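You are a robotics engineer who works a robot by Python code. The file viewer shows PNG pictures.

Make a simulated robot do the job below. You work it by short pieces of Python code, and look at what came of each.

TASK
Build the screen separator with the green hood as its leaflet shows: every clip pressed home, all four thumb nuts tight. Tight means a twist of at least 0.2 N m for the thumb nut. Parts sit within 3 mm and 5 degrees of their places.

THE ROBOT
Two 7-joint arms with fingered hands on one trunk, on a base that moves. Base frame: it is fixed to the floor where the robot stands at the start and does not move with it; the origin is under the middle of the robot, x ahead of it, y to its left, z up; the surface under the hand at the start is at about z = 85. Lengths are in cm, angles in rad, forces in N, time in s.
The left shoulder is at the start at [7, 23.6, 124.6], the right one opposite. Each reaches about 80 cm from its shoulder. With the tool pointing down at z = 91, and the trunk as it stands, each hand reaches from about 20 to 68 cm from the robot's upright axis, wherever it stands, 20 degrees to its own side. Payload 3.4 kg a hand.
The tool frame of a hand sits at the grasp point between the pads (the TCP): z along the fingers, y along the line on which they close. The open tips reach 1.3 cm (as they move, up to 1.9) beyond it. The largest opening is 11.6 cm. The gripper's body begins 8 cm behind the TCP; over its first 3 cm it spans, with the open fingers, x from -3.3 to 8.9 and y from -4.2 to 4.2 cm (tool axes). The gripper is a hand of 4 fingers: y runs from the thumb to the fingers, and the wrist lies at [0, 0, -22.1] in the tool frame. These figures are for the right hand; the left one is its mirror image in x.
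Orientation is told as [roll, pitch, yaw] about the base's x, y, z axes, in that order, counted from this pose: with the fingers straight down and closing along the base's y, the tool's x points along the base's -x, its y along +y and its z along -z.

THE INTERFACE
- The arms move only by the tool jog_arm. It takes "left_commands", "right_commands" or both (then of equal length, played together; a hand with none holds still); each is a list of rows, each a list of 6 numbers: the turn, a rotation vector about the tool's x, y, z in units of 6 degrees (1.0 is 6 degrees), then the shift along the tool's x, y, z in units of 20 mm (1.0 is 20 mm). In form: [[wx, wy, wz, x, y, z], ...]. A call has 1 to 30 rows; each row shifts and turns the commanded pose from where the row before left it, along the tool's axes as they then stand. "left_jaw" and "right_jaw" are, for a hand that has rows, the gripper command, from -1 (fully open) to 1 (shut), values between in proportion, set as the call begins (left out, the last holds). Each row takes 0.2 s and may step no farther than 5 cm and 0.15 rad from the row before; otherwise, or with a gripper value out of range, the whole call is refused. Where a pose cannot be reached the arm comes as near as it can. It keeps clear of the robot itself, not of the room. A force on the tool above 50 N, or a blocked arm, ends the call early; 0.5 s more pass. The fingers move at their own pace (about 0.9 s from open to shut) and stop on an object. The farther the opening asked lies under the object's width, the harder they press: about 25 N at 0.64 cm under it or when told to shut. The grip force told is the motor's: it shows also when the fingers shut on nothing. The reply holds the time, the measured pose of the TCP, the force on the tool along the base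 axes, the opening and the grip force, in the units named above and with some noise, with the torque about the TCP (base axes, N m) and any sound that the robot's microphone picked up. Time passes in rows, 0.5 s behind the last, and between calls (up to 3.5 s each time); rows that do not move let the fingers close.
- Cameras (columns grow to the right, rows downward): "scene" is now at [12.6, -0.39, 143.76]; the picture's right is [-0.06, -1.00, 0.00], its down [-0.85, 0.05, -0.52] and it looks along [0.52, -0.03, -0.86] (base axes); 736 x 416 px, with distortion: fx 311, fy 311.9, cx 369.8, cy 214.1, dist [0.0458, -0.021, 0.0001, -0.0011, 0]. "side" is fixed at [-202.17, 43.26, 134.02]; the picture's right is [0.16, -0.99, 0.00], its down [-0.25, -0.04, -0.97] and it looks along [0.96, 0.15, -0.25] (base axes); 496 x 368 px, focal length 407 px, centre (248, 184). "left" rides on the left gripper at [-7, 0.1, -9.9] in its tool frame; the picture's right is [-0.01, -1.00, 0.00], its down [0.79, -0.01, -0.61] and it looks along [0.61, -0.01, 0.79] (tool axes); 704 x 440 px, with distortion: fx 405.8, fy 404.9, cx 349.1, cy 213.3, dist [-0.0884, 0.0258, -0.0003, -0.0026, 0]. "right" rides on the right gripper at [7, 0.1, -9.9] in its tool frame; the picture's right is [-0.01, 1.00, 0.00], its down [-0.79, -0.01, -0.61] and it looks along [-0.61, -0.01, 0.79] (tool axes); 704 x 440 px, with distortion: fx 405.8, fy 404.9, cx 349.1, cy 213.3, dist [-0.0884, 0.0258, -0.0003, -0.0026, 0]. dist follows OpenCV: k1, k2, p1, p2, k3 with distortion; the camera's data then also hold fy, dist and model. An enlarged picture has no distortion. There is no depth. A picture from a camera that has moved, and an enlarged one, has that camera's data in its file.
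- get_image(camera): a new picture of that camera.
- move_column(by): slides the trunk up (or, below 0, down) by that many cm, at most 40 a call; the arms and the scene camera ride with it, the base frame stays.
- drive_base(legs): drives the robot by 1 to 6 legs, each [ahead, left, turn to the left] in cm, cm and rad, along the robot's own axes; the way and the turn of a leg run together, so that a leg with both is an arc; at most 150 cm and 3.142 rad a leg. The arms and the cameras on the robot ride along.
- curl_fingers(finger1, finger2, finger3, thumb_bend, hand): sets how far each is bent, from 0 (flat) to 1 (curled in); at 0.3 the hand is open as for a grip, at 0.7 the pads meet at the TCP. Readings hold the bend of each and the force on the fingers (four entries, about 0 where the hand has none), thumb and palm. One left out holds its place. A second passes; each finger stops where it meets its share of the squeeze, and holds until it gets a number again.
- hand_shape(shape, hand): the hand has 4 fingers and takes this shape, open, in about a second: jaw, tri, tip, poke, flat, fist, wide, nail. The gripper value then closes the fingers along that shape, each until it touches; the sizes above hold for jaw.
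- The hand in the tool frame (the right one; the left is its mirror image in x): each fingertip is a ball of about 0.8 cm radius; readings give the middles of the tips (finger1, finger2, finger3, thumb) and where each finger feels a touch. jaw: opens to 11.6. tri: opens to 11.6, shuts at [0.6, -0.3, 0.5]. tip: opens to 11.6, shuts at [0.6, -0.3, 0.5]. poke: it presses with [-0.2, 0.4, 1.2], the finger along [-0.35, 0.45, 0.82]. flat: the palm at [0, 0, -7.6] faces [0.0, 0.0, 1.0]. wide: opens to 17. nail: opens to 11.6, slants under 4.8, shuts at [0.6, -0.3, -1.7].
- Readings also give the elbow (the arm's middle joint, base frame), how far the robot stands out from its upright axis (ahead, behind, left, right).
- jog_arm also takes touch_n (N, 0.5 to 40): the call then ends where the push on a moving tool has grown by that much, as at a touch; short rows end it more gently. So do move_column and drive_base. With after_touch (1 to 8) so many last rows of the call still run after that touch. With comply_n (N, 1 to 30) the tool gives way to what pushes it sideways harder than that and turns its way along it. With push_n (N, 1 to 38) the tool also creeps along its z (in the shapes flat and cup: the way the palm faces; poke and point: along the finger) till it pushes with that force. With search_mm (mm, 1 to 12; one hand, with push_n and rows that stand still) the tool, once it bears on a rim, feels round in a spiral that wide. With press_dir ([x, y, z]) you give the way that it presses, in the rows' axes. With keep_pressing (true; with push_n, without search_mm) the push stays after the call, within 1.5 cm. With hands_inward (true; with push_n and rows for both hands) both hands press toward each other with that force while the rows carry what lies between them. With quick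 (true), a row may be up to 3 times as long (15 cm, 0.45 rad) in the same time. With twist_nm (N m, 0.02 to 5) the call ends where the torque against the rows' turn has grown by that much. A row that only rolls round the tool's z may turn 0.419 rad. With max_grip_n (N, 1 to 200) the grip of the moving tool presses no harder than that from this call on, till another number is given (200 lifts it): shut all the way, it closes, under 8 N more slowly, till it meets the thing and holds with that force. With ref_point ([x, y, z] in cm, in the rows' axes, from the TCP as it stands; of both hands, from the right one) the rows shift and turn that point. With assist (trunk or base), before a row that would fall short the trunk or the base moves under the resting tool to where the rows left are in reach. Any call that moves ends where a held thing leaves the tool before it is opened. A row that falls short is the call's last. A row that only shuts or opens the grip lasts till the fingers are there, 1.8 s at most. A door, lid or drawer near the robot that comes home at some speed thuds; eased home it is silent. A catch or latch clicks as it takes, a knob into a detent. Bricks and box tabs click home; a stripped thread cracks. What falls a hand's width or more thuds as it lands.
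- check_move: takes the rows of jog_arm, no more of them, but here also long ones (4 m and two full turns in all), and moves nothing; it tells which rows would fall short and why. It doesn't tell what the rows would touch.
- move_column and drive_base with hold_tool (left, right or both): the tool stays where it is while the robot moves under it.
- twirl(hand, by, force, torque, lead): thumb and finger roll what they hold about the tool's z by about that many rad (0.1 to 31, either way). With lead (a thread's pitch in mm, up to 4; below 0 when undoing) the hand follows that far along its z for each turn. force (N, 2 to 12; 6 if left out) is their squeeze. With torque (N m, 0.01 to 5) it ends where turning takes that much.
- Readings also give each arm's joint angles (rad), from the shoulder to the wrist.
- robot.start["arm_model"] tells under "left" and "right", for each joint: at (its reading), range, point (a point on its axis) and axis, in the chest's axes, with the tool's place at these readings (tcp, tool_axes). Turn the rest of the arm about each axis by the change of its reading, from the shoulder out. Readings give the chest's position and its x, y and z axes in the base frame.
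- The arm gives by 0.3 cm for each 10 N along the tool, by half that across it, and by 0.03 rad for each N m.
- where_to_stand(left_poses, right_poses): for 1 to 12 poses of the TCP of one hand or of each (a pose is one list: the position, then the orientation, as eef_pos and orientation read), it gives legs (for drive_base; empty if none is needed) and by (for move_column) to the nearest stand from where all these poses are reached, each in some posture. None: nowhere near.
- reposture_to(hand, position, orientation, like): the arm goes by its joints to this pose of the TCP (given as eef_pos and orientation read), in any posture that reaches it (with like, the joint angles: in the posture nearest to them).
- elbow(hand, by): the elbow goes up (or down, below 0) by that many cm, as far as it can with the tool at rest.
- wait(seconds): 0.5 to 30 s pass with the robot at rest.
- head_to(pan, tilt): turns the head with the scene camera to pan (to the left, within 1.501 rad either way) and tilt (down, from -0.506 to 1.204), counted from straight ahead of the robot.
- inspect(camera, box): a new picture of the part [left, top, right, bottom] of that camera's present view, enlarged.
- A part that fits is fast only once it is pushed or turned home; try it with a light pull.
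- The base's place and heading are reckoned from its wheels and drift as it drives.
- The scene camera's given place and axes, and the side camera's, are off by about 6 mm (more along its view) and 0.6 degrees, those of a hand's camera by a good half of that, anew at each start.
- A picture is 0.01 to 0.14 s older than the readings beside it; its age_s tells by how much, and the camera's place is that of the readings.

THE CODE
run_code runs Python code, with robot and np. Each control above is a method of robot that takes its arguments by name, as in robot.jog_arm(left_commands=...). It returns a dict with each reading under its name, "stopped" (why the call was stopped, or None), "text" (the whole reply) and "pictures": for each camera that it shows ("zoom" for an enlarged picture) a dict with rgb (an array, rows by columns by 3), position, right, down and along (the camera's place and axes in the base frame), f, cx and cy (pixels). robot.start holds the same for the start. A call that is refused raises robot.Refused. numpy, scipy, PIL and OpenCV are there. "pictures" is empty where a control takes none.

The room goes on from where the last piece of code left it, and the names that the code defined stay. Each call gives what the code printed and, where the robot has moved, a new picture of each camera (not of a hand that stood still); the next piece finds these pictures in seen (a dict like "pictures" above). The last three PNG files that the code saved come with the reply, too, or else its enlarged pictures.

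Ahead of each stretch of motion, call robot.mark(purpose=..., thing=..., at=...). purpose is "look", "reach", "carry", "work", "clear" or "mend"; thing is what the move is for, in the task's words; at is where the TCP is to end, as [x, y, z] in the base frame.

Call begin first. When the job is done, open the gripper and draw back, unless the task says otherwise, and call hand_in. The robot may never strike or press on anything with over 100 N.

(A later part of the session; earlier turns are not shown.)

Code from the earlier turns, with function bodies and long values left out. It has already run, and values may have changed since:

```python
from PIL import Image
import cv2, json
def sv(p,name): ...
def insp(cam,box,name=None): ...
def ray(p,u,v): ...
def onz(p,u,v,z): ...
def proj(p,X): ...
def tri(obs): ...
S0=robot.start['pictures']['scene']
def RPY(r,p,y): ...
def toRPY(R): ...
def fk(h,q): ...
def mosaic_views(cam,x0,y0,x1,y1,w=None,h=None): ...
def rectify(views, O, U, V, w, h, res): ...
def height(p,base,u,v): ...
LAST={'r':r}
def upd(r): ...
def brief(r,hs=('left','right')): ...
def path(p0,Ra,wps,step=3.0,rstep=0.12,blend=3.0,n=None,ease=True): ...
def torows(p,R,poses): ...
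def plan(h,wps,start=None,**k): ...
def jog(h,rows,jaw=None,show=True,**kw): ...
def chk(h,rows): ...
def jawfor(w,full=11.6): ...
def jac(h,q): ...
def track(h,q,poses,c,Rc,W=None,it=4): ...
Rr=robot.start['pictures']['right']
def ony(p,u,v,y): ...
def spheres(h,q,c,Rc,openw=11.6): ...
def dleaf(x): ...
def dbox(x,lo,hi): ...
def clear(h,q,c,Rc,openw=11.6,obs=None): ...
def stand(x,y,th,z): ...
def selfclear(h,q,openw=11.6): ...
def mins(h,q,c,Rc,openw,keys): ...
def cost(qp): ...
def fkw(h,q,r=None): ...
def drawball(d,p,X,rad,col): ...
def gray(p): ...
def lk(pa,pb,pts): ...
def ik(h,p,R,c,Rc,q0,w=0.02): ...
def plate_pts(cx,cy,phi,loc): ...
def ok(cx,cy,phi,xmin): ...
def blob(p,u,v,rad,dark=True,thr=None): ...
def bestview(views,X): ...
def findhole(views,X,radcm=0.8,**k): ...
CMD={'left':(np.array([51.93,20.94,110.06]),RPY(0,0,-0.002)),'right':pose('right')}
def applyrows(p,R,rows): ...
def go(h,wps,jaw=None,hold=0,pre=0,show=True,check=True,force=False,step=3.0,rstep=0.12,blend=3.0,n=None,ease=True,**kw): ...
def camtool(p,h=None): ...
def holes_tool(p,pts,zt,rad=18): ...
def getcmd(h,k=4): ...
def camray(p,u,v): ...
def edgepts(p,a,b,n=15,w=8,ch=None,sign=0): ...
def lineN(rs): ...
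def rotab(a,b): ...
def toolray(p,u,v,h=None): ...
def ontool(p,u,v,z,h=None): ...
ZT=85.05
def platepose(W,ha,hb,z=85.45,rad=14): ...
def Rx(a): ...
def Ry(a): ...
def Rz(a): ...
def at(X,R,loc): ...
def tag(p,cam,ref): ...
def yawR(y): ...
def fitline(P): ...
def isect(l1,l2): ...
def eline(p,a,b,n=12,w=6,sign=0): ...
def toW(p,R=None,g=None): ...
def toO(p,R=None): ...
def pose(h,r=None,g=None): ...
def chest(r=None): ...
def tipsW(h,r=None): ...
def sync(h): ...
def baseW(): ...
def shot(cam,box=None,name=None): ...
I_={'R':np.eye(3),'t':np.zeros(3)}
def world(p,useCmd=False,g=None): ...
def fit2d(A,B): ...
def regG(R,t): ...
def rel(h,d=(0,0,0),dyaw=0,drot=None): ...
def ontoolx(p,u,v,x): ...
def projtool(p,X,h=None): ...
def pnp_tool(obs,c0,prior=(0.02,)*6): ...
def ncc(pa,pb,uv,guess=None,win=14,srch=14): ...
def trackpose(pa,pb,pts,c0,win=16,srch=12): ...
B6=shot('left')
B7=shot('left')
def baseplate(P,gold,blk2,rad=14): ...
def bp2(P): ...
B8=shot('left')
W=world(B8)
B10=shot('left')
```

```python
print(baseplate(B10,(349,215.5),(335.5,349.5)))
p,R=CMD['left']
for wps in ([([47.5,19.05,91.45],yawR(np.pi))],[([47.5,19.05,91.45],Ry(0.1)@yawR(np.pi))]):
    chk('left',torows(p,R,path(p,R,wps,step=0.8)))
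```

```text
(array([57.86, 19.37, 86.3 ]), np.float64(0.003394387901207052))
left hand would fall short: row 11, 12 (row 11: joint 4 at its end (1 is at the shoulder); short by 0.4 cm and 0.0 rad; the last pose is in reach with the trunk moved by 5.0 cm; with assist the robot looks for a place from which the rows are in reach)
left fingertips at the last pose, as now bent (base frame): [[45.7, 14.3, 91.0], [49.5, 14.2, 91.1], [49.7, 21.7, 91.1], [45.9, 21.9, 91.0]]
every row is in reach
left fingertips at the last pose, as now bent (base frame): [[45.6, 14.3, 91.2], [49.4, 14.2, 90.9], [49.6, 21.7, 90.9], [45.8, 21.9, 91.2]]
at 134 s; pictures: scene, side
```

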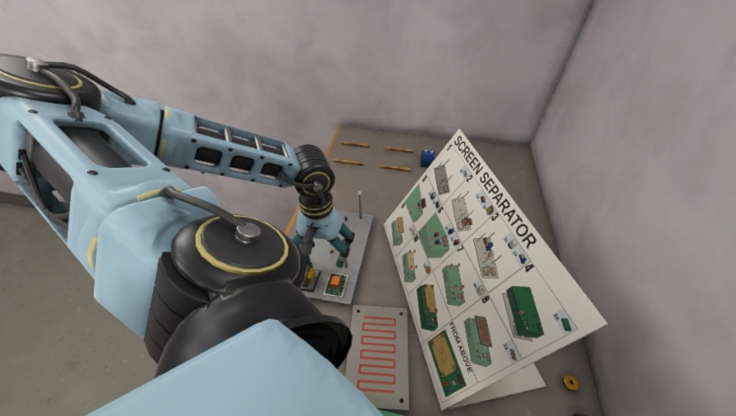

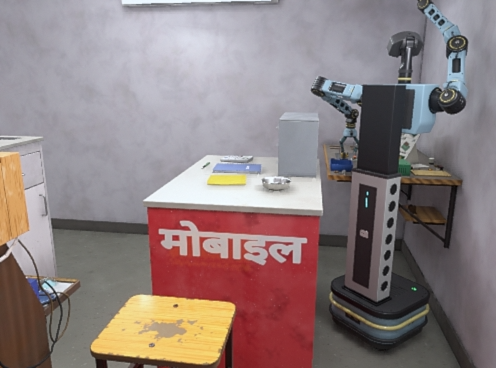

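```python
Rt_=Ry(0.1)@yawR(np.pi)
r=go('left',[([47.3,19.0,91.55],Rt_)],step=0.8,touch_n=12)
B11=shot('left')
robot.mark(purpose='clear',thing='base plate',at=[52,19.5,100])
r=go('left',[([48.1,19.1,91.8],Rt_),([48.3,19.1,97.6],Rt_),([54,19.5,100],yawR(np.pi))],step=1.6,blend=0.4,force=False)
B12=shot('left')
shot('side',[385,100,468,162],'a.png')
```

```text
t 138.2 stopped: None | base [6.15, 2.59, -0.828] chest z 124.64
  left pos [47.87, 18.04, 91.53] ori [-0.001, -0.1, 3.112] F [10.1, -0.3, 0.9] M [0.08, 0.04, -0.04] open 5.97 grip 0.0
    q [1.002, 2.232, -1.698, 2.491, -1.744, 0.993, 2.634] elbow [37.36, 39.0, 132.3] ff [0.0, 5.3, 5.8, 0.0, 0.0, 0.0]
  >> left_touch: [-, [1.28, 3.9, 0.57], [1.18, -4.6, -1.49], -]
  >> left joints allow a turn about the tool's z of: [5.585, -0.349]
    cmd [47.3  19.   91.55] meas-cmd [ 0.42  0.18 -0.02] [ 0.06 -0.   -0.18]
left hand would fall short: row 5 (row 5: joint 4 at its end (1 is at the shoulder); short by 1.4 cm and 0.0 rad; another posture of the arm reaches the last pose; with assist the robot looks for a place from which the rows are in reach)
left fingertips at the last pose, as now bent (base frame): [[52.1, 14.5, 99.5], [55.9, 14.4, 99.5], [56.1, 22.0, 99.5], [52.3, 22.1, 99.5]]
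Traceback (most recent call last):
  File "code82", line 5, in <module>
    r=go('left',[([48.1,19.1,91.8],Rt_),([48.3,19.1,97.6],Rt_),([54,19.5,100],yawR(np.pi))],step=1.6,blend=0.4,force=False)
  File "code31", line 14, in go
    if not force: raise RuntimeError('out of reach')
                  ^^^^^^^^^^^^^^^^^^^^^^^^^^^^^^^^^^
RuntimeError: out of reach
at 138 s; pictures: scene, left, side
```

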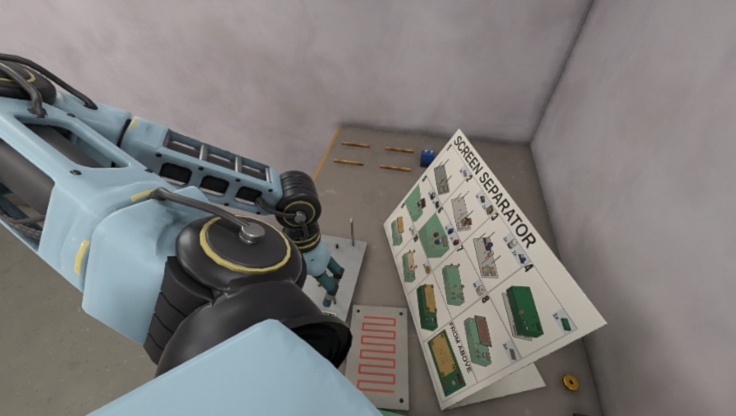

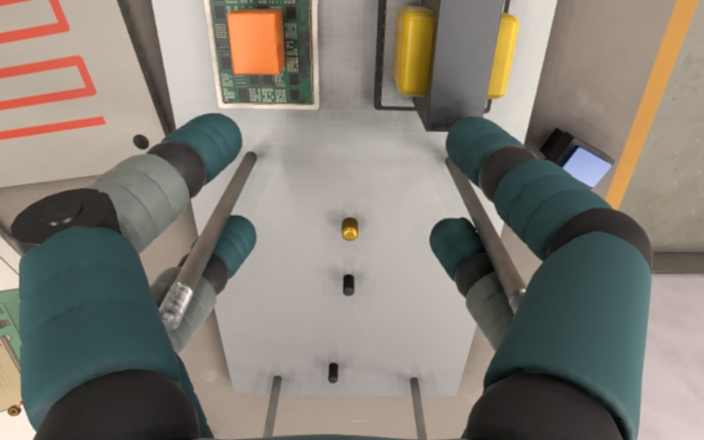

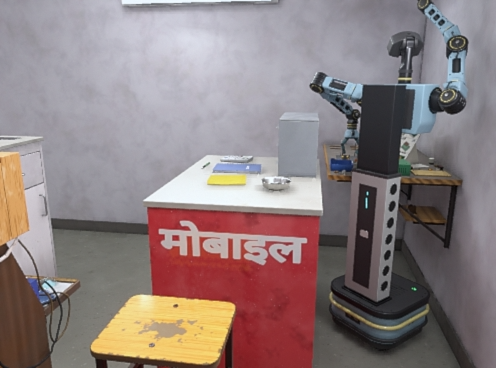

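```python
print(baseplate(B11,(350,229),(333,373)))
r=go('left',[([48.0,19.1,92.0],Rt_),([48.2,19.1,94.6],Ry(0.16)@yawR(np.pi)),([52,19.2,97.5],Ry(0.1)@yawR(np.pi)),([60,20,101],yawR(np.pi))],step=1.6,blend=0.3,jaw=jawfor(1.0))
B12=shot('left')
ps=shot('side',[385,100,468,162],'a.png')
```

```text
(array([48.75, 19.48, 86.3 ]), np.float64(-0.014629963659242892))
t 142.1 stopped: None | base [6.16, 2.59, -0.828] chest z 124.39
  left pos [60.28, 18.57, 100.98] ori [-0.002, -0.003, 3.11] F [-0.3, 0.8, 0.1] M [0.01, -0.01, 0.01] open 0.79 grip 0.0
    q [1.108, 2.171, -1.33, 2.178, -1.442, 1.307, 2.388] elbow [38.36, 38.45, 130.99] ff [0.0, 0.1, 0.0, 0.0, 0.1, 0.0]
  >> left joints allow a turn about the tool's z of: [5.411, -0.524]
    cmd [ 60.  20. 101.] meas-cmd [ 0.11  0.04 -0.02] [ 0.12  0.17 -0.29]
at 142 s; pictures: scene, left, side, a.png
```

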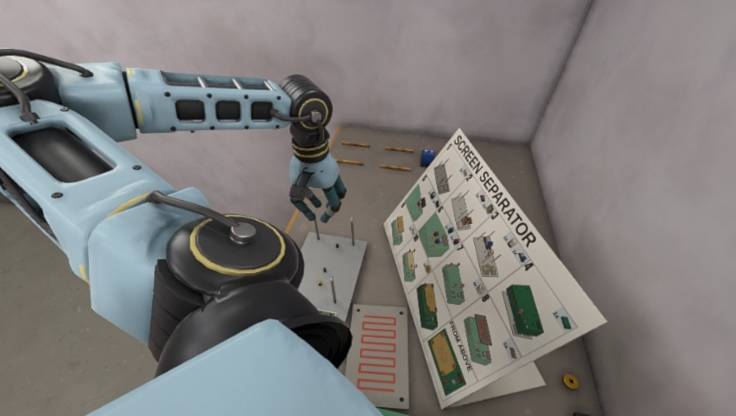

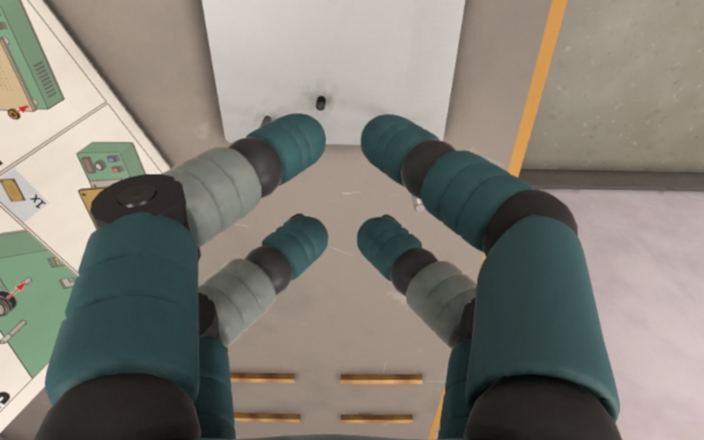

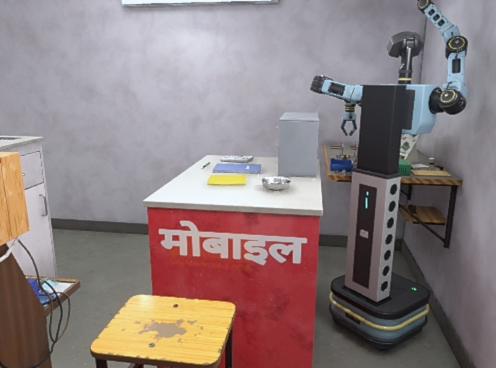

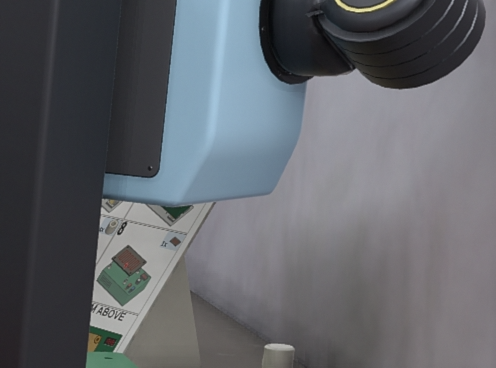

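```python
def onx(p,u,v,x):
    o,d=ray(p,u,v); return o+d*(x-o[0])/d[0]
print('trunk bottom',onx(ps,185,203,-8),onx(ps,272,195,3))
pz=shot('side',[390,125,473,187]);Image.fromarray(np.asarray(pz['rgb'])).resize((1488,1104),Image.BICUBIC).save('a.png')
sp=shot('scene',[375,120,498,190],'b.png');sq=shot('scene',[500,290,623,416],'c.png')
```

```text
trunk bottom [ -8.    -3.17 109.06] [  3.   -12.38 108.42]
at 142 s; pictures: a.png, b.png, c.png
```

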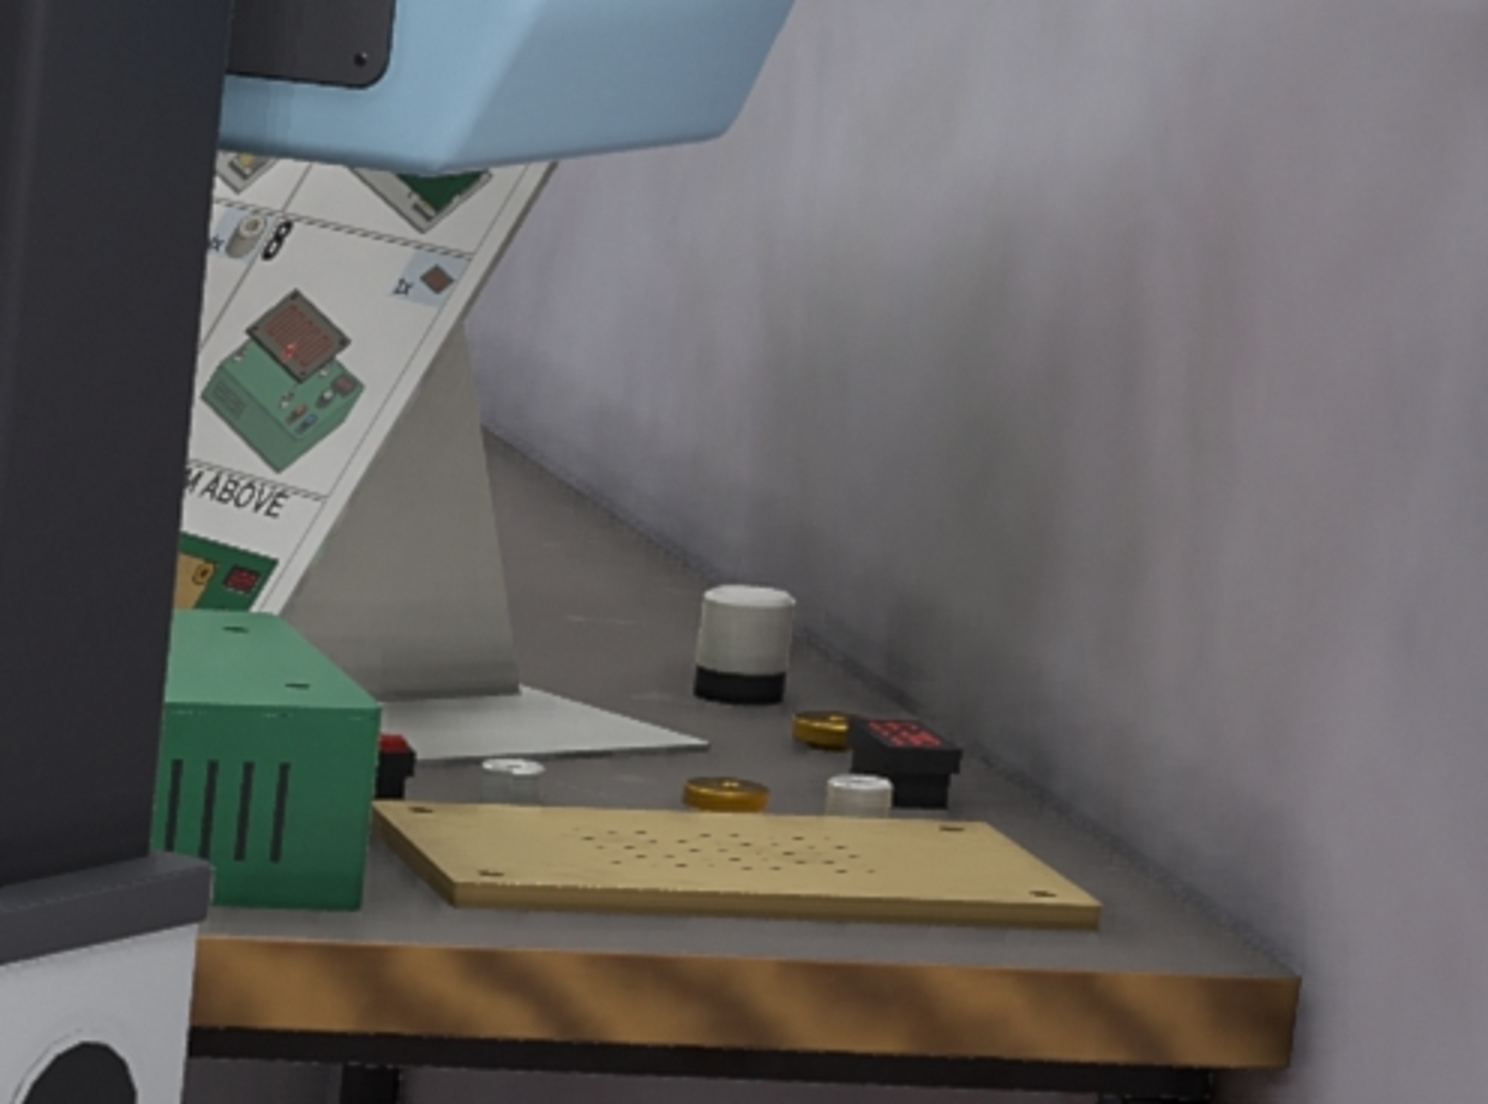

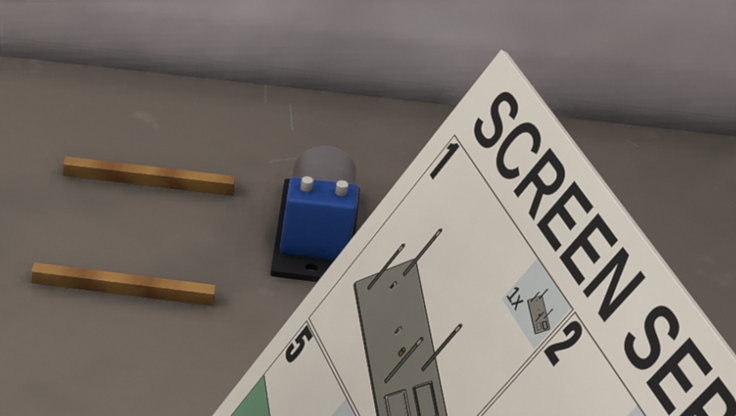

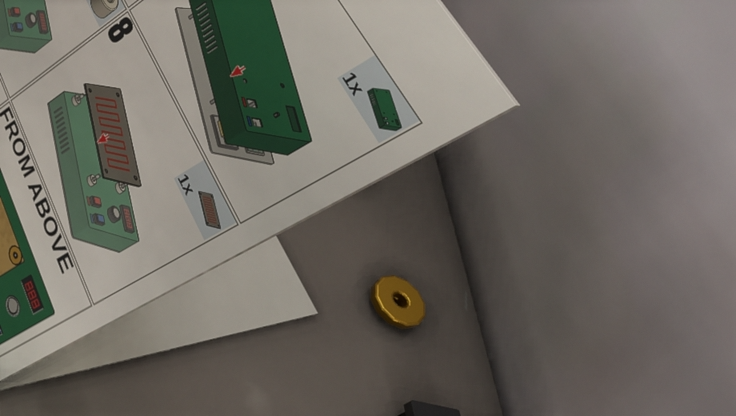

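```python
W=world(sp)
print('batten',onz(W,213,304,ZT),onz(W,31,283,ZT),'pump corner',onz(W,271,275,ZT),'block',onz(W,281,253,85.5),onz(W,345,260,85.5),'leaf top',tri([(W,503,50),(world(dict(S0,cam='scene',G=I_)),376,11)]))
LA,LB=np.array([72.9,8.85,85.1]),np.array([34.1,-7.3,85.1]);LT=np.array([78.3,-5.0,111.6])
c,Rc=chest();sh0=c+Rc@np.array([6.58,23.6,0]);print('shoulder',sh0)
for cz in (114,112):
  sh=sh0.copy();sh[2]=cz
  for pair,zp in((-1.9,89.0),(1.9,87.0),(1.9,88.3)):
    out=[]
    for pit in np.arange(-0.7,-1.45,-0.05):
        for yaw in np.arange(-0.1,-0.6,-0.05):
            R=RPY(0,pit,yaw);X=np.array([101.25+1.6*np.tan(-yaw),-0.1,zp]);tcp=X-R@np.array([pair,0,0.5])
            if (tcp+R@[1.9,0,.5])[2]<86.05: continue
            w=tcp-R[:,2]*22.15;D=np.linalg.norm(w-sh)
            dl=min(dleaf(w)-5.5,min(dleaf(w+(sh-w)*t)-4.6 for t in (.08,.15,.22,.3)))
            out.append((round(min(57.8-D,(dl-1.0)/2),2),round(pit,2),round(yaw,2),round(D,1),round(dl,1),w))
    out.sort(key=lambda x:-x[0]);print(cz,pair,zp,[tuple(float(y) for y in o[:5]) for o in out[:3]],out[0][5])
```

```text
batten [96.63  4.03 85.05] [96.51 13.64 85.05] pump corner [99.71  1.28 85.05] block [101.13   0.92  85.5 ] [101.18  -2.46  85.5 ] leaf top (array([ 80.27,  -5.63, 110.47]), [array([-2.1,  0.8]), array([ 0.4, -0.2])])
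shoulder [ 28.39  14.77 124.33]
114 -1.9 89.0 [(0.12, -0.85, -0.25, 57.7, 1.5), (-0.05, -0.85, -0.3, 57.8, 2.3), (-0.15, -0.85, -0.2, 57.6, 0.7)] [ 83.96   4.42 102.52]
114 1.9 87.0 [(0.19, -1.15, -0.35, 57.6, 1.5), (0.19, -1.25, -0.4, 57.6, 1.7), (0.18, -1.3, -0.4, 57.6, 1.4)] [83.14  6.72 97.99]
114 1.9 88.3 [(0.55, -1.25, -0.4, 57.2, 2.1), (0.46, -1.15, -0.35, 57.3, 1.9), (0.44, -1.2, -0.4, 57.4, 2.5)] [82.68  8.04 97.25]
112 -1.9 89.0 [(0.31, -0.85, -0.3, 57.5, 2.2), (0.22, -0.85, -0.25, 57.3, 1.4), (0.08, -0.85, -0.35, 57.7, 2.8)] [ 84.29   5.3  102.52]
112 1.9 87.0 [(0.47, -1.2, -0.4, 57.2, 1.9), (0.46, -1.3, -0.45, 57.3, 2.1), (0.41, -1.35, -0.45, 57.3, 1.8)] [83.12  7.85 96.98]
112 1.9 88.3 [(0.82, -1.3, -0.45, 57.0, 2.6), (0.74, -1.25, -0.45, 57.1, 2.9), (0.7, -1.15, -0.4, 57.1, 2.7)] [82.83  9.17 96.19]
at 142 s; pictures: none, as the robot has not moved
```

```python
robot.mark(purpose='reach',thing='pump',at=[101.5,-0.2,90.2])
wps=[([66,20,102.5],yawR(2.1)),([72,20,102.5],yawR(1.05)),([82,17.5,100],RPY(0,-0.45,-0.05))]
r=go('left',wps,rstep=0.14,step=3,blend=4,jaw=jawfor(6.0))
r=upd(robot.move_column(by=-12.0,hold_tool='left'));brief(r);sync('left');print(CMD['left'][0],toRPY(CMD['left'][1]))
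U0=shot('left')
```

```text
t 147.6 stopped: None | base [6.16, 2.59, -0.828] chest z 124.63
  left pos [82.09, 15.48, 99.96] ori [0.004, -0.449, -0.081] F [0.2, -0.2, 1.1] M [0.02, 0.02, -0.02] open 6.0 grip 0.2
    q [1.054, 1.74, -1.269, 1.623, -1.812, 1.011, -0.815] elbow [48.03, 33.22, 126.21] ff [0.0, 0.0, 0.1, 0.0, 0.0, 0.0]
  >> left joints allow a turn about the tool's z of: [2.094, -3.84]
    cmd [ 82.   17.5 100. ] meas-cmd [-0.01  0.03 -0.04] [ 0.21  0.05 -0.16]
t 150.0 stopped: None | base [6.16, 2.59, -0.828] chest z 112.63
  left pos [82.17, 15.41, 100.05] ori [0.006, -0.449, -0.078] F [0.3, 0.6, -0.5] M [-0.01, 0.02, -0.03] open 6.0 grip 0.1
    q [1.251, 1.733, -1.072, 1.602, -1.784, 1.388, -0.935] elbow [47.74, 33.49, 114.72] ff [0.1, 0.1, 0.0, 0.0, 0.0, 0.0]
  right pos [37.36, -6.35, 176.32] ori [-2.586, -0.106, 2.161] F [0.3, -0.7, -0.4] M [0.01, 0.0, -0.02] open 11.61 grip 0.1
    q [2.611, -0.183, -1.168, 0.737, 2.728, 0.311, 2.812] elbow [7.69, -22.19, 136.09] ff [0.0, 0.0, 0.1, 0.0, 0.0, 0.0]
[ 81.98  17.49 100.01] [ 0.   -0.45 -0.05]
at 150 s; pictures: scene, right, left, side
```

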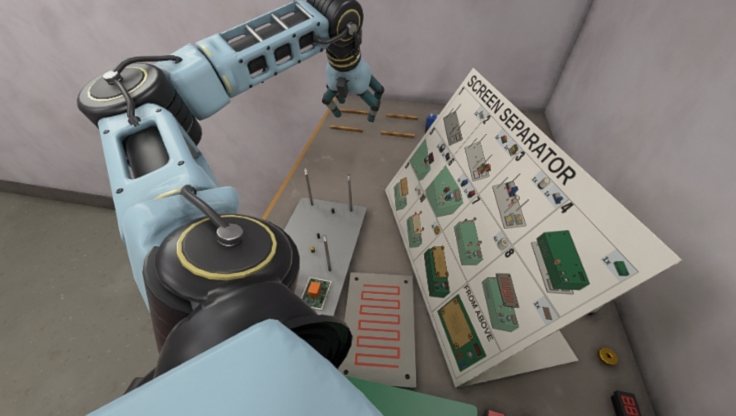

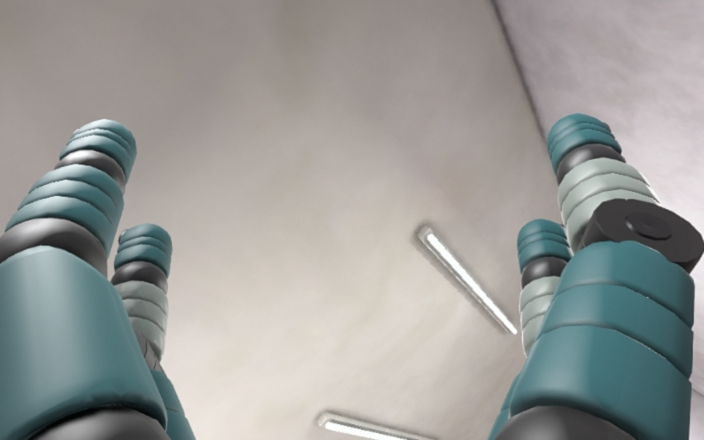

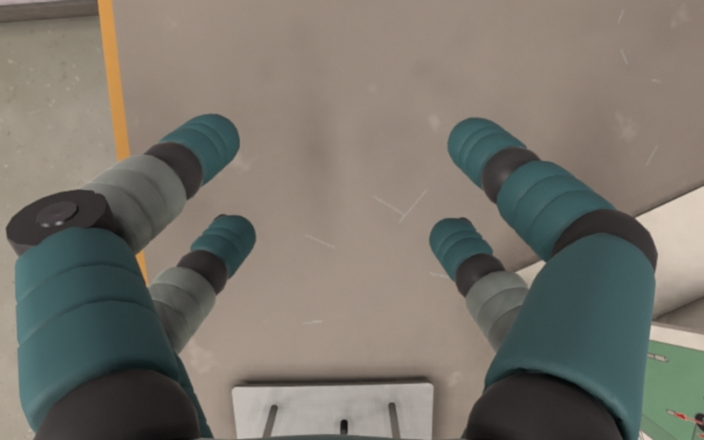

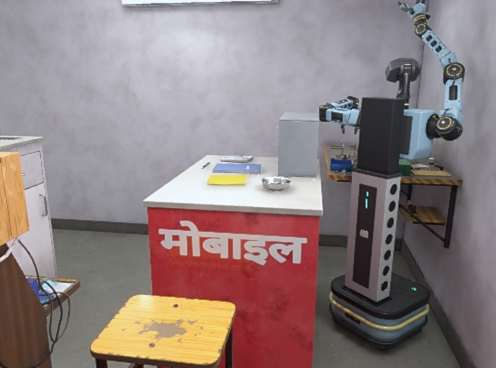

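```python
sn=shot('scene',[425,55,548,135]);sv(sn,'a.png')
def sim(h,wps,start=None,q0=None,openw=6,obs=None,every=3,**k):
    p,R=start or CMD[h];ps=path(p,R,wps,**k);c,Rc=chest();q0=np.array(q0 if q0 is not None else LAST['r'][h+'_joint angles'])
    off=p-(c+Rc@fk(h,q0)[0]) if start is None else 0
    o=track(h,q0,[(a-off,B) for a,B in ps],c,Rc)
    for i,(q,el,wr,e) in enumerate(o):
        if i%every==0 or i==len(o)-1: print(i,ps[i][0],q,'el',el,'err',round(e,2),clear(h,q,c+off,Rc,openw,obs))
    return o
RODS=lambda x:min(np.linalg.norm(x-[a,b,min(x[2],95.6)]) for a in(48.7,64.1) for b in(14.9,23.7))-.3
O2={'leaf':dleaf,'rods':RODS,'table':lambda x:x[2]-85.05 if x[0]>12 and x[1]<33 else 99,'batten':lambda x:dbox(x,[96.3,4.4,85],[97.5,14.1,86.3])}
RPm=RPY(0,-1.22,-0.42);LP=[1.9,0,0.45];XP=np.array([101.85,-0.3,88.3])
pre=at(XP-RPm[:,2]*5.5+[0,0,1.5],RPm,LP)
wps=[([92,11,97],RPY(0,-0.9,-0.28)),pre,at(XP,RPm,LP)]
o=sim('left',wps,obs=O2,step=2)
p,R=CMD['left'];chk('left',torows(p,R,path(p,R,wps,step=2)))
for dx in(0.5,1,1.5): chk('left',torows(p,R,path(p,R,wps[:2]+[at(XP+[dx,0,0],RPm,LP)],step=2)))
```

```text
0 [82.83 16.94 99.75] [ 1.25  1.73 -1.09  1.6  -1.8   1.33 -0.94] el [ 47.21  34.73 114.39] err 0.0 {'leaf': (11.0, 'tip'), 'rods': (14.6, 'palm'), 'table': (12.6, 'tip'), 'batten': (17.5, 'tip')}
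3 [87.47 13.94 98.36] [ 1.21  1.69 -1.16  1.57 -1.9   1.02 -0.95] el [ 48.04  33.96 113.83] err 0.0 {'leaf': (10.4, 'knuckle'), 'rods': (13.9, 'elbow'), 'table': (10.9, 'tip'), 'batten': (13.6, 'tip')}
6 [91.79 10.65 96.92] [ 1.16  1.61 -1.23  1.48 -2.04  0.71 -0.93] el [ 49.48  32.42 112.76] err 0.0 {'leaf': (10.0, 'palm'), 'rods': (11.1, 'fore'), 'table': (9.2, 'tip'), 'batten': (9.0, 'tip')}
9 [94.77  6.18 95.25] [ 1.12  1.48 -1.27  1.37 -2.27  0.46 -0.76] el [ 51.32  29.89 111.02] err 0.0 {'leaf': (7.2, 'flange'), 'rods': (8.1, 'fore'), 'table': (7.5, 'tip'), 'batten': (6.3, 'tip')}
12 [97.78  1.97 93.29] [ 1.05  1.29 -1.26  1.16 -2.57  0.27 -0.55] el [ 53.22  25.88 108.35] err 0.0 {'leaf': (3.8, 'wrist'), 'rods': (4.9, 'fore'), 'table': (5.5, 'tip'), 'batten': (4.5, 'tip')}
15 [101.55  -0.17  90.6 ] [ 1.24  1.04 -1.56  0.73 -2.28  0.06 -0.75] el [ 55.09  19.05 107.31] err 0.0 {'leaf': (3.6, 'fore'), 'rods': (3.5, 'fore'), 'table': (2.8, 'tip'), 'batten': (2.9, 'knuckle')}
16 [102.06  -0.39  90.24] [ 1.33  0.99 -1.78  0.64 -2.15  0.   -0.74] el [ 55.39  17.46 107.78] err 0.0 {'leaf': (3.4, 'fore'), 'rods': (3.7, 'fore'), 'table': (2.4, 'tip'), 'batten': (2.8, 'knuckle')}
every row is in reach
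left fingertips at the last pose, as now bent (base frame): [[104.2, 0.0, 91.9], [103.1, 0.5, 88.3], [99.8, -6.4, 88.3], [100.9, -6.9, 91.9]]
every row is in reach
left fingertips at the last pose, as now bent (base frame): [[104.7, 0.0, 91.9], [103.7, 0.5, 88.3], [100.4, -6.3, 88.3], [101.5, -6.9, 91.9]]
every row is in reach
left fingertips at the last pose, as now bent (base frame): [[105.2, 0.0, 91.9], [104.1, 0.5, 88.3], [100.8, -6.4, 88.3], [101.9, -6.9, 91.9]]
every row is in reach
left fingertips at the last pose, as now bent (base frame): [[105.8, 0.0, 91.9], [104.7, 0.5, 88.3], [101.4, -6.4, 88.3], [102.5, -6.9, 91.9]]
at 150 s; pictures: scene, side, a.png
```

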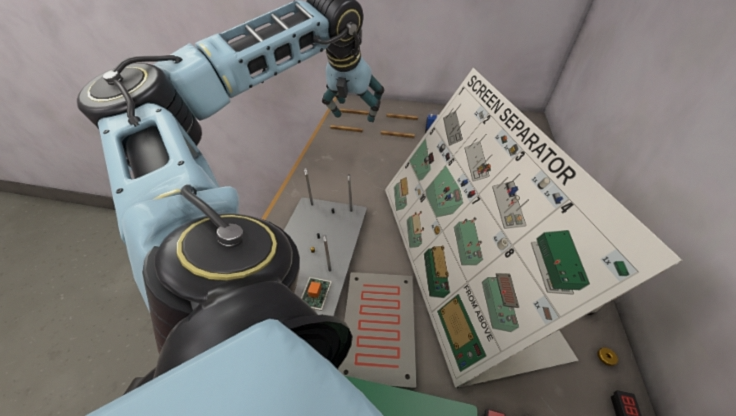

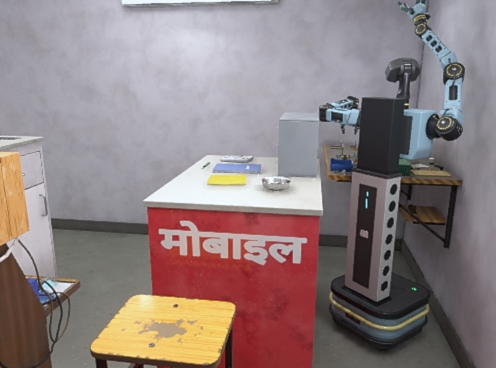

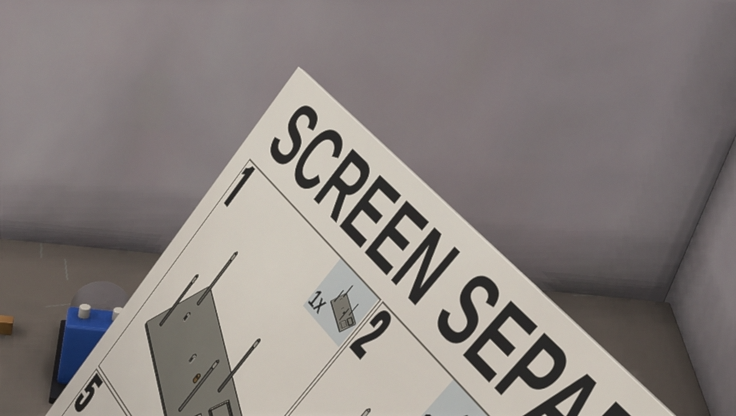

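```python
print(tri([(world(sn),298,67),(world(sp),503,50),(world(dict(S0,cam='scene',G=I_)),376,11)]))
RPm=RPY(0,-1.03,-0.33);XP=np.array([101.8,-0.3,88.2])
pre=at(XP-RPm[:,2]*5.0+[0,0,1.5],RPm,LP)
wps=[([91.5,11,97],RPY(0,-0.8,-0.24)),pre,at(XP,RPm,LP)]
o=sim('left',wps,obs=O2,step=2)
p,R=CMD['left'];t=chk('left',torows(p,R,path(p,R,wps[:2]+[at(XP+[.5,0,0],RPm,LP)],step=2)))
if 'every row' in t:
    r=go('left',wps[:2],step=1.8,hold=1,jaw=jawfor(6.5))
    U1=shot('left')
```

```text
(array([ 78.38,  -5.45, 111.49]), [array([0. , 1.3]), array([-1.6,  2.3]), array([ 0.2, -0.7])])
0 [82.83 16.91 99.74] [ 1.25  1.72 -1.08  1.6  -1.8   1.34 -0.94] el [ 47.34  34.61 114.34] err 0.0 {'leaf': (11.0, 'tip'), 'rods': (14.6, 'palm'), 'table': (12.6, 'tip'), 'batten': (17.4, 'tip')}
3 [87.48 13.74 98.27] [ 1.21  1.65 -1.14  1.53 -1.9   1.09 -0.97] el [ 48.75  33.23 113.52] err 0.0 {'leaf': (10.3, 'knuckle'), 'rods': (13.3, 'elbow'), 'table': (10.8, 'tip'), 'batten': (13.7, 'tip')}
6 [91.79 10.23 96.83] [ 1.18  1.54 -1.18  1.42 -2.    0.86 -0.98] el [ 50.53  31.1  112.25] err 0.0 {'leaf': (9.8, 'palm'), 'rods': (11.3, 'elbow'), 'table': (9.3, 'tip'), 'batten': (9.1, 'tip')}
9 [95.09  5.67 95.49] [ 1.16  1.39 -1.19  1.28 -2.12  0.71 -0.94] el [ 52.56  27.78 110.51] err 0.0 {'leaf': (7.1, 'flange'), 'rods': (9.0, 'elbow'), 'table': (7.8, 'tip'), 'batten': (6.6, 'tip')}
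12 [98.37  1.44 93.78] [ 1.16  1.2  -1.2   1.06 -2.21  0.56 -0.95] el [ 54.27  23.28 108.56] err 0.0 {'leaf': (3.5, 'wrist'), 'rods': (7.1, 'fore'), 'table': (6.1, 'tip'), 'batten': (5.0, 'tip')}
15 [101.9   -0.33  90.53] [ 1.2   0.93 -1.2   0.6  -1.99  0.41 -1.3 ] el [ 55.31  16.22 106.86] err 0.0 {'leaf': (3.0, 'fore'), 'rods': (5.0, 'fore'), 'table': (2.8, 'tip'), 'batten': (3.5, 'knuckle')}
16 [102.36  -0.49  90.06] [ 1.21  0.87 -1.18  0.48 -1.91  0.4  -1.43] el [ 55.32  14.52 106.72] err 0.0 {'leaf': (2.8, 'fore'), 'rods': (5.1, 'fore'), 'table': (2.3, 'tip'), 'batten': (3.2, 'knuckle')}
every row is in reach
left fingertips at the last pose, as now bent (base frame): [[105.0, 0.0, 91.5], [103.3, 0.7, 88.2], [100.6, -6.5, 88.2], [102.4, -7.1, 91.5]]
t 153.9 stopped: None | base [6.16, 2.59, -0.828] chest z 112.63
  left pos [98.02, -1.74, 94.01] ori [-0.008, -1.027, -0.349] F [0.3, -0.3, 0.9] M [-0.01, 0.0, 0.0] open 6.38 grip 0.1
    q [1.122, 1.192, -1.143, 1.068, -2.243, 0.555, -0.941] elbow [54.56, 21.64, 108.35] ff [0.1, 0.0, 0.0, 0.0, 0.1, 0.0]
  >> left joints allow a turn about the tool's z of: [2.269, -4.712]
    cmd [98.31  0.9  94.13] meas-cmd [ 0.07 -0.16 -0.12] [-0.17  0.24  0.04]
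at 154 s; pictures: scene, left, side
```

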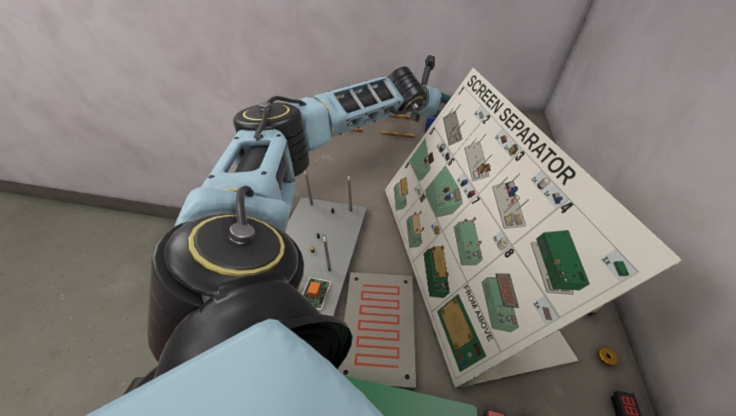

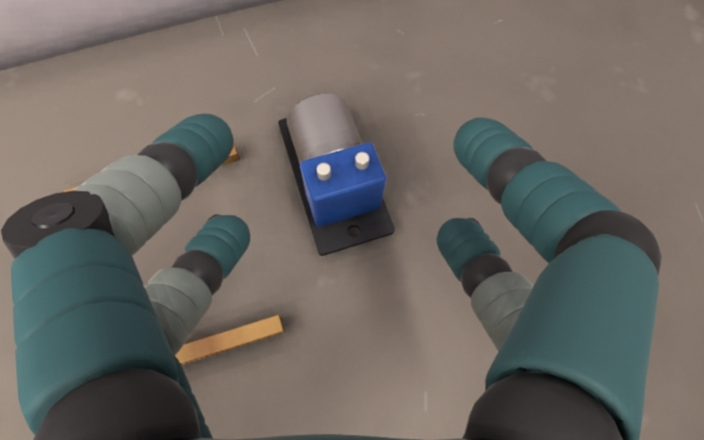

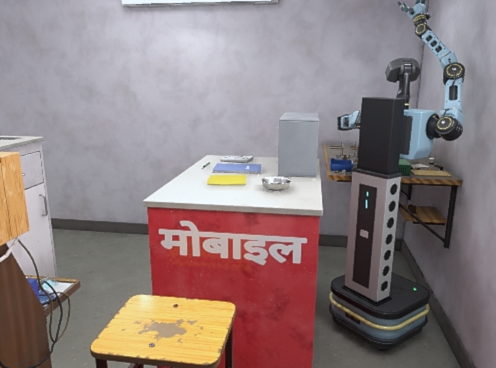

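```python
U2=shot('left',[250,85,420,265],'a.png')
def topview(views,z=ZT,x0=120,y0=36,w=72,h=110,res=10):
    out=[]
    for p in views:
        W,H=int(w*res),int(h*res);uu,vv=np.meshgrid((np.arange(W)+.5)/res,(np.arange(H)+.5)/res)
        X=np.stack([x0-vv,y0-uu,np.full_like(uu,z)],-1).reshape(-1,3)
        C=(X-p['position'])@np.array([p['right'],p['down'],p['along']]).T
        ok=(C[:,2]>1)&(np.hypot(C[:,0],C[:,1])<1.5*C[:,2])
        m=proj(p,X);m[~ok]=-1;m=m.reshape(H,W,2).astype(np.float32)
        out.append(cv2.remap(np.asarray(p['rgb']),m[...,0],m[...,1],cv2.INTER_LINEAR))
    return np.hstack(out)
Image.fromarray(topview([world(U1),world(U0),Rr],x0=120,y0=20,w=55,h=70,res=10)).save('b.png')
```

```text
at 154 s; pictures: a.png, b.png
```

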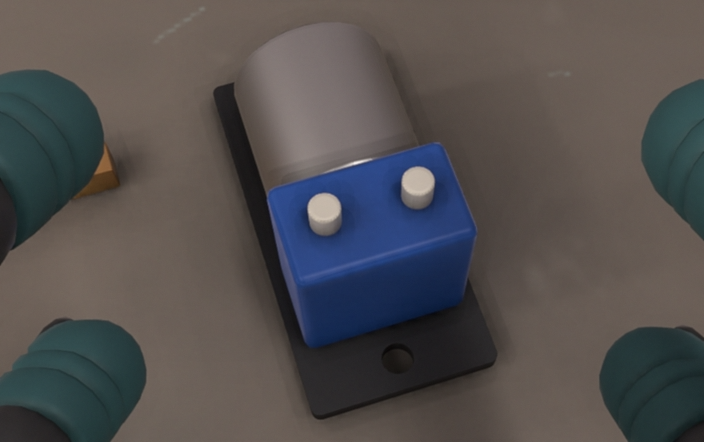

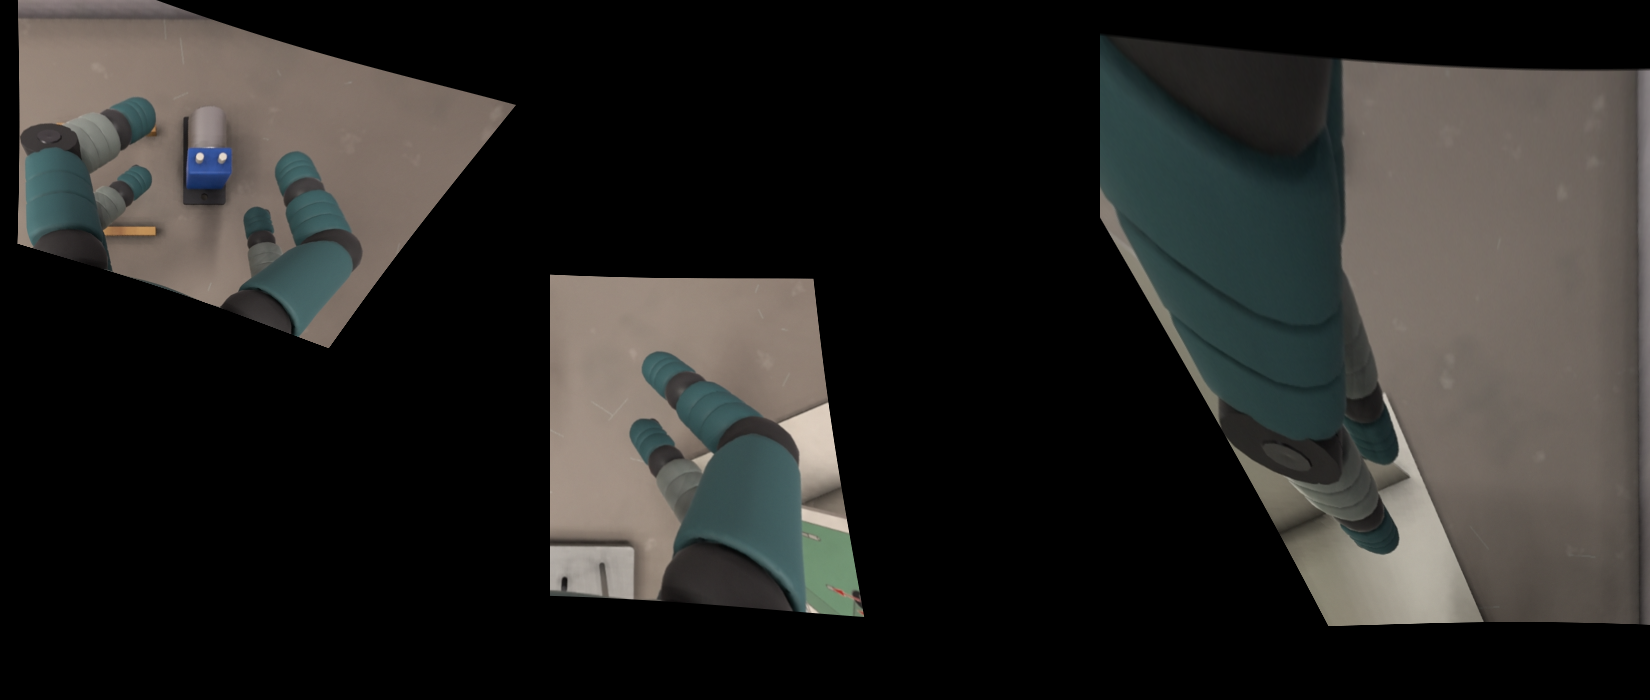

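```python
W=world(U2)
nl,nr,fl=onz(W,313,415,85.35),onz(W,498,361,85.35),onz(W,213,87,85.35);print('base',nl,nr,fl,'hole',onz(W,397,358,85.35))
bl,br=onz(W,307,348,85.35),onz(W,462,303,85.35);h=height(W,bl,296,277)[2];print('block foot',bl,br,h,[onz(W,*x,h) for x in((296,277),(478,225),(440,142),(266,189))])
print('nozzles',onz(W,325,224,h),onz(W,417,198,h),'batten',onz(world(U1),283,331,ZT))
```

```text
base [99.55  1.66 85.35] [99.46 -2.45 85.35] [108.09   1.6   85.35] hole [100.2   -0.41  85.35]
block foot [101.02   1.36  85.35] [100.96  -2.17  85.35] 89.10580376432699 [array([101.01,   1.3 ,  89.11]), array([100.98,  -2.17,  89.11]), array([102.86,  -2.09,  89.11]), array([102.91,   1.33,  89.11])]
nozzles [101.87   0.5   89.11] [101.85  -1.29  89.11] batten [96.47  4.43 85.05]
at 154 s; pictures: none, as the robot has not moved
```

```python
pm,Rm=pose('left');p,R=CMD['left'];off=pm-p
XP=np.array([101.95,-0.41,88.0])-off
r=go('left',[at(XP,RPm,LP)],step=1.0,hold=2,jaw=jawfor(5.6))
print(tipsW('left'));U3=shot('left');sv(U3,'a.png')
```

```text
t 156.3 stopped: None | base [6.16, 2.59, -0.828] chest z 112.68
  left pos [102.34, -2.97, 89.76] ori [-0.008, -1.027, -0.349] F [-1.0, -0.1, 0.1] M [-0.01, -0.02, 0.0] open 5.59 grip 0.0
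    q [1.211, 0.82, -1.087, 0.394, -1.868, 0.398, -1.56] elbow [55.06, 11.48, 106.74] ff [0.0, 0.0, 0.1, 0.0, 0.0, 0.1]
  >> left_mean force: [0.22, 0.22, -0.34]
  >> right_mean force: [-0.04, 0.28, -0.06]
  >> left joints allow a turn about the tool's z of: [1.396, -4.712]
    cmd [102.44  -0.44  89.99] meas-cmd [ 0.28  0.06 -0.23] [-0.17  0.24  0.04]
[[105.29   2.62  91.13]
 [103.23   3.15  87.88]
 [100.94  -3.58  87.96]
 [102.89  -4.21  91.14]]
at 156 s; pictures: scene, left, side, a.png
```

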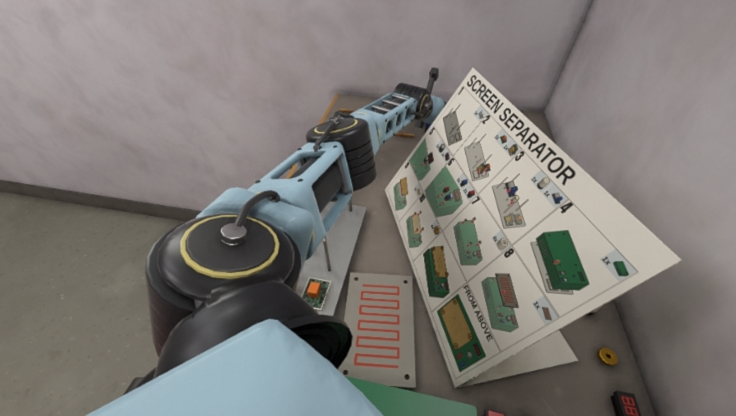

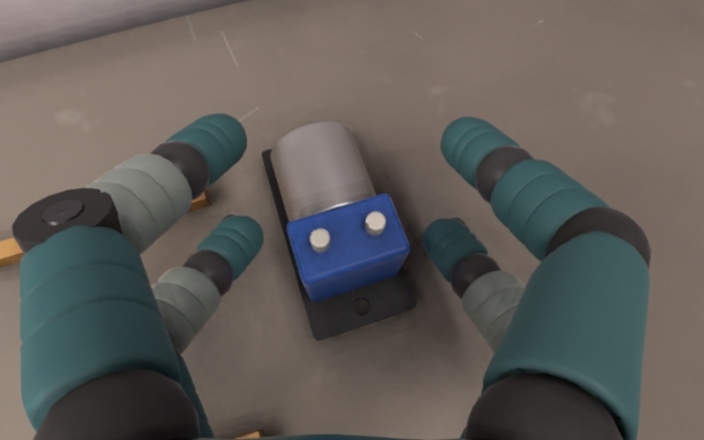

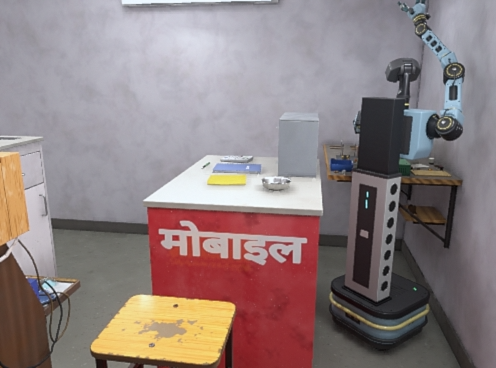

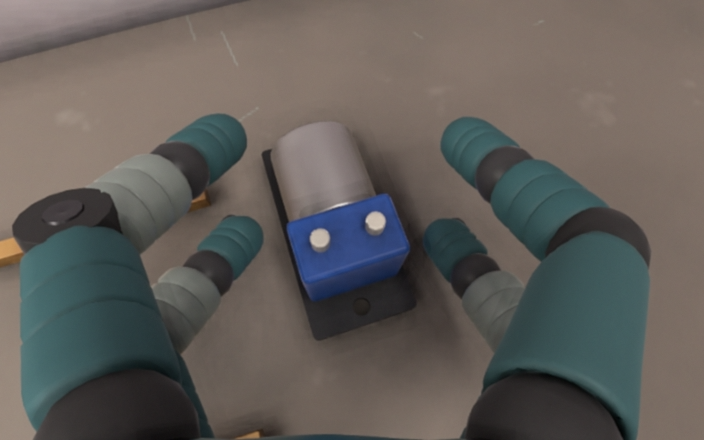

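```python
r=go('left',[rel('left',(-0.22,-0.12,0))],n=1,hold=7,jaw=1,max_grip_n=22);print(r['left_fingertips'])
U4=shot('left')
robot.mark(purpose='carry',thing='pump',at=[59.2,19.4,88.5])
if r['left_finger forces'][1]>5 and r['left_finger forces'][2]>5:
    r=go('left',[rel('left',(-1.0,0.2,1.8))],step=0.6,hold=3)
    U5=shot('left');sv(U4,'a.png')
```

```text
t 159.3 stopped: None | base [6.16, 2.59, -0.828] chest z 112.67
  left pos [102.01, -3.02, 89.86] ori [-0.008, -1.027, -0.349] F [0.3, 0.1, -1.8] M [0.01, 0.01, -0.02] open 0.88 grip 22.0
    q [1.189, 0.878, -1.126, 0.508, -1.951, 0.405, -1.41] elbow [55.02, 13.09, 106.64] ff [0.1, 18.6, 18.8, 0.1, 0.1, 0.1]
  >> left_mean force: [-0.12, -0.07, -0.25]
  >> left_touch: [-, [1.75, 2.03, 0.48], [1.91, -1.8, 0.33], -]
  >> right_mean force: [-0.06, -0.09, -0.16]
  >> left joints allow a turn about the tool's z of: [1.571, -4.538]
    cmd [102.22  -0.56  89.99] meas-cmd [ 0.17  0.12 -0.13] [-0.17  0.24  0.04]
[[-1.93, 0.61, 0.37], [1.92, 2.48, 0.42], [1.93, -2.35, 0.33], [-1.92, -0.46, 0.49]]
t 161.1 stopped: None | base [6.16, 2.59, -0.828] chest z 112.68
  left pos [100.79, -2.97, 91.82] ori [-0.008, -1.027, -0.349] F [0.3, 1.1, -2.4] M [-0.01, 0.01, -0.02] open 0.87 grip 21.9
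    q [1.178, 1.0, -1.157, 0.738, -2.101, 0.468, -1.178] elbow [55.46, 16.7, 107.21] ff [0.1, 18.7, 18.7, 0.0, 0.0, 0.0]
  >> left_mean force: [-0.06, -0.1, -1.79]
  >> left_touch: [-, [1.71, 1.99, 0.5], [1.89, -1.78, 0.29], -]
  >> right_mean force: [-0.06, 0.2, 0.02]
  >> left joints allow a turn about the tool's z of: [1.92, -4.712]
    cmd [101.22  -0.36  91.79] meas-cmd [-0.05 -0.06  0.03] [-0.17  0.24  0.04]
at 161 s; pictures: scene, left, side, a.png
```

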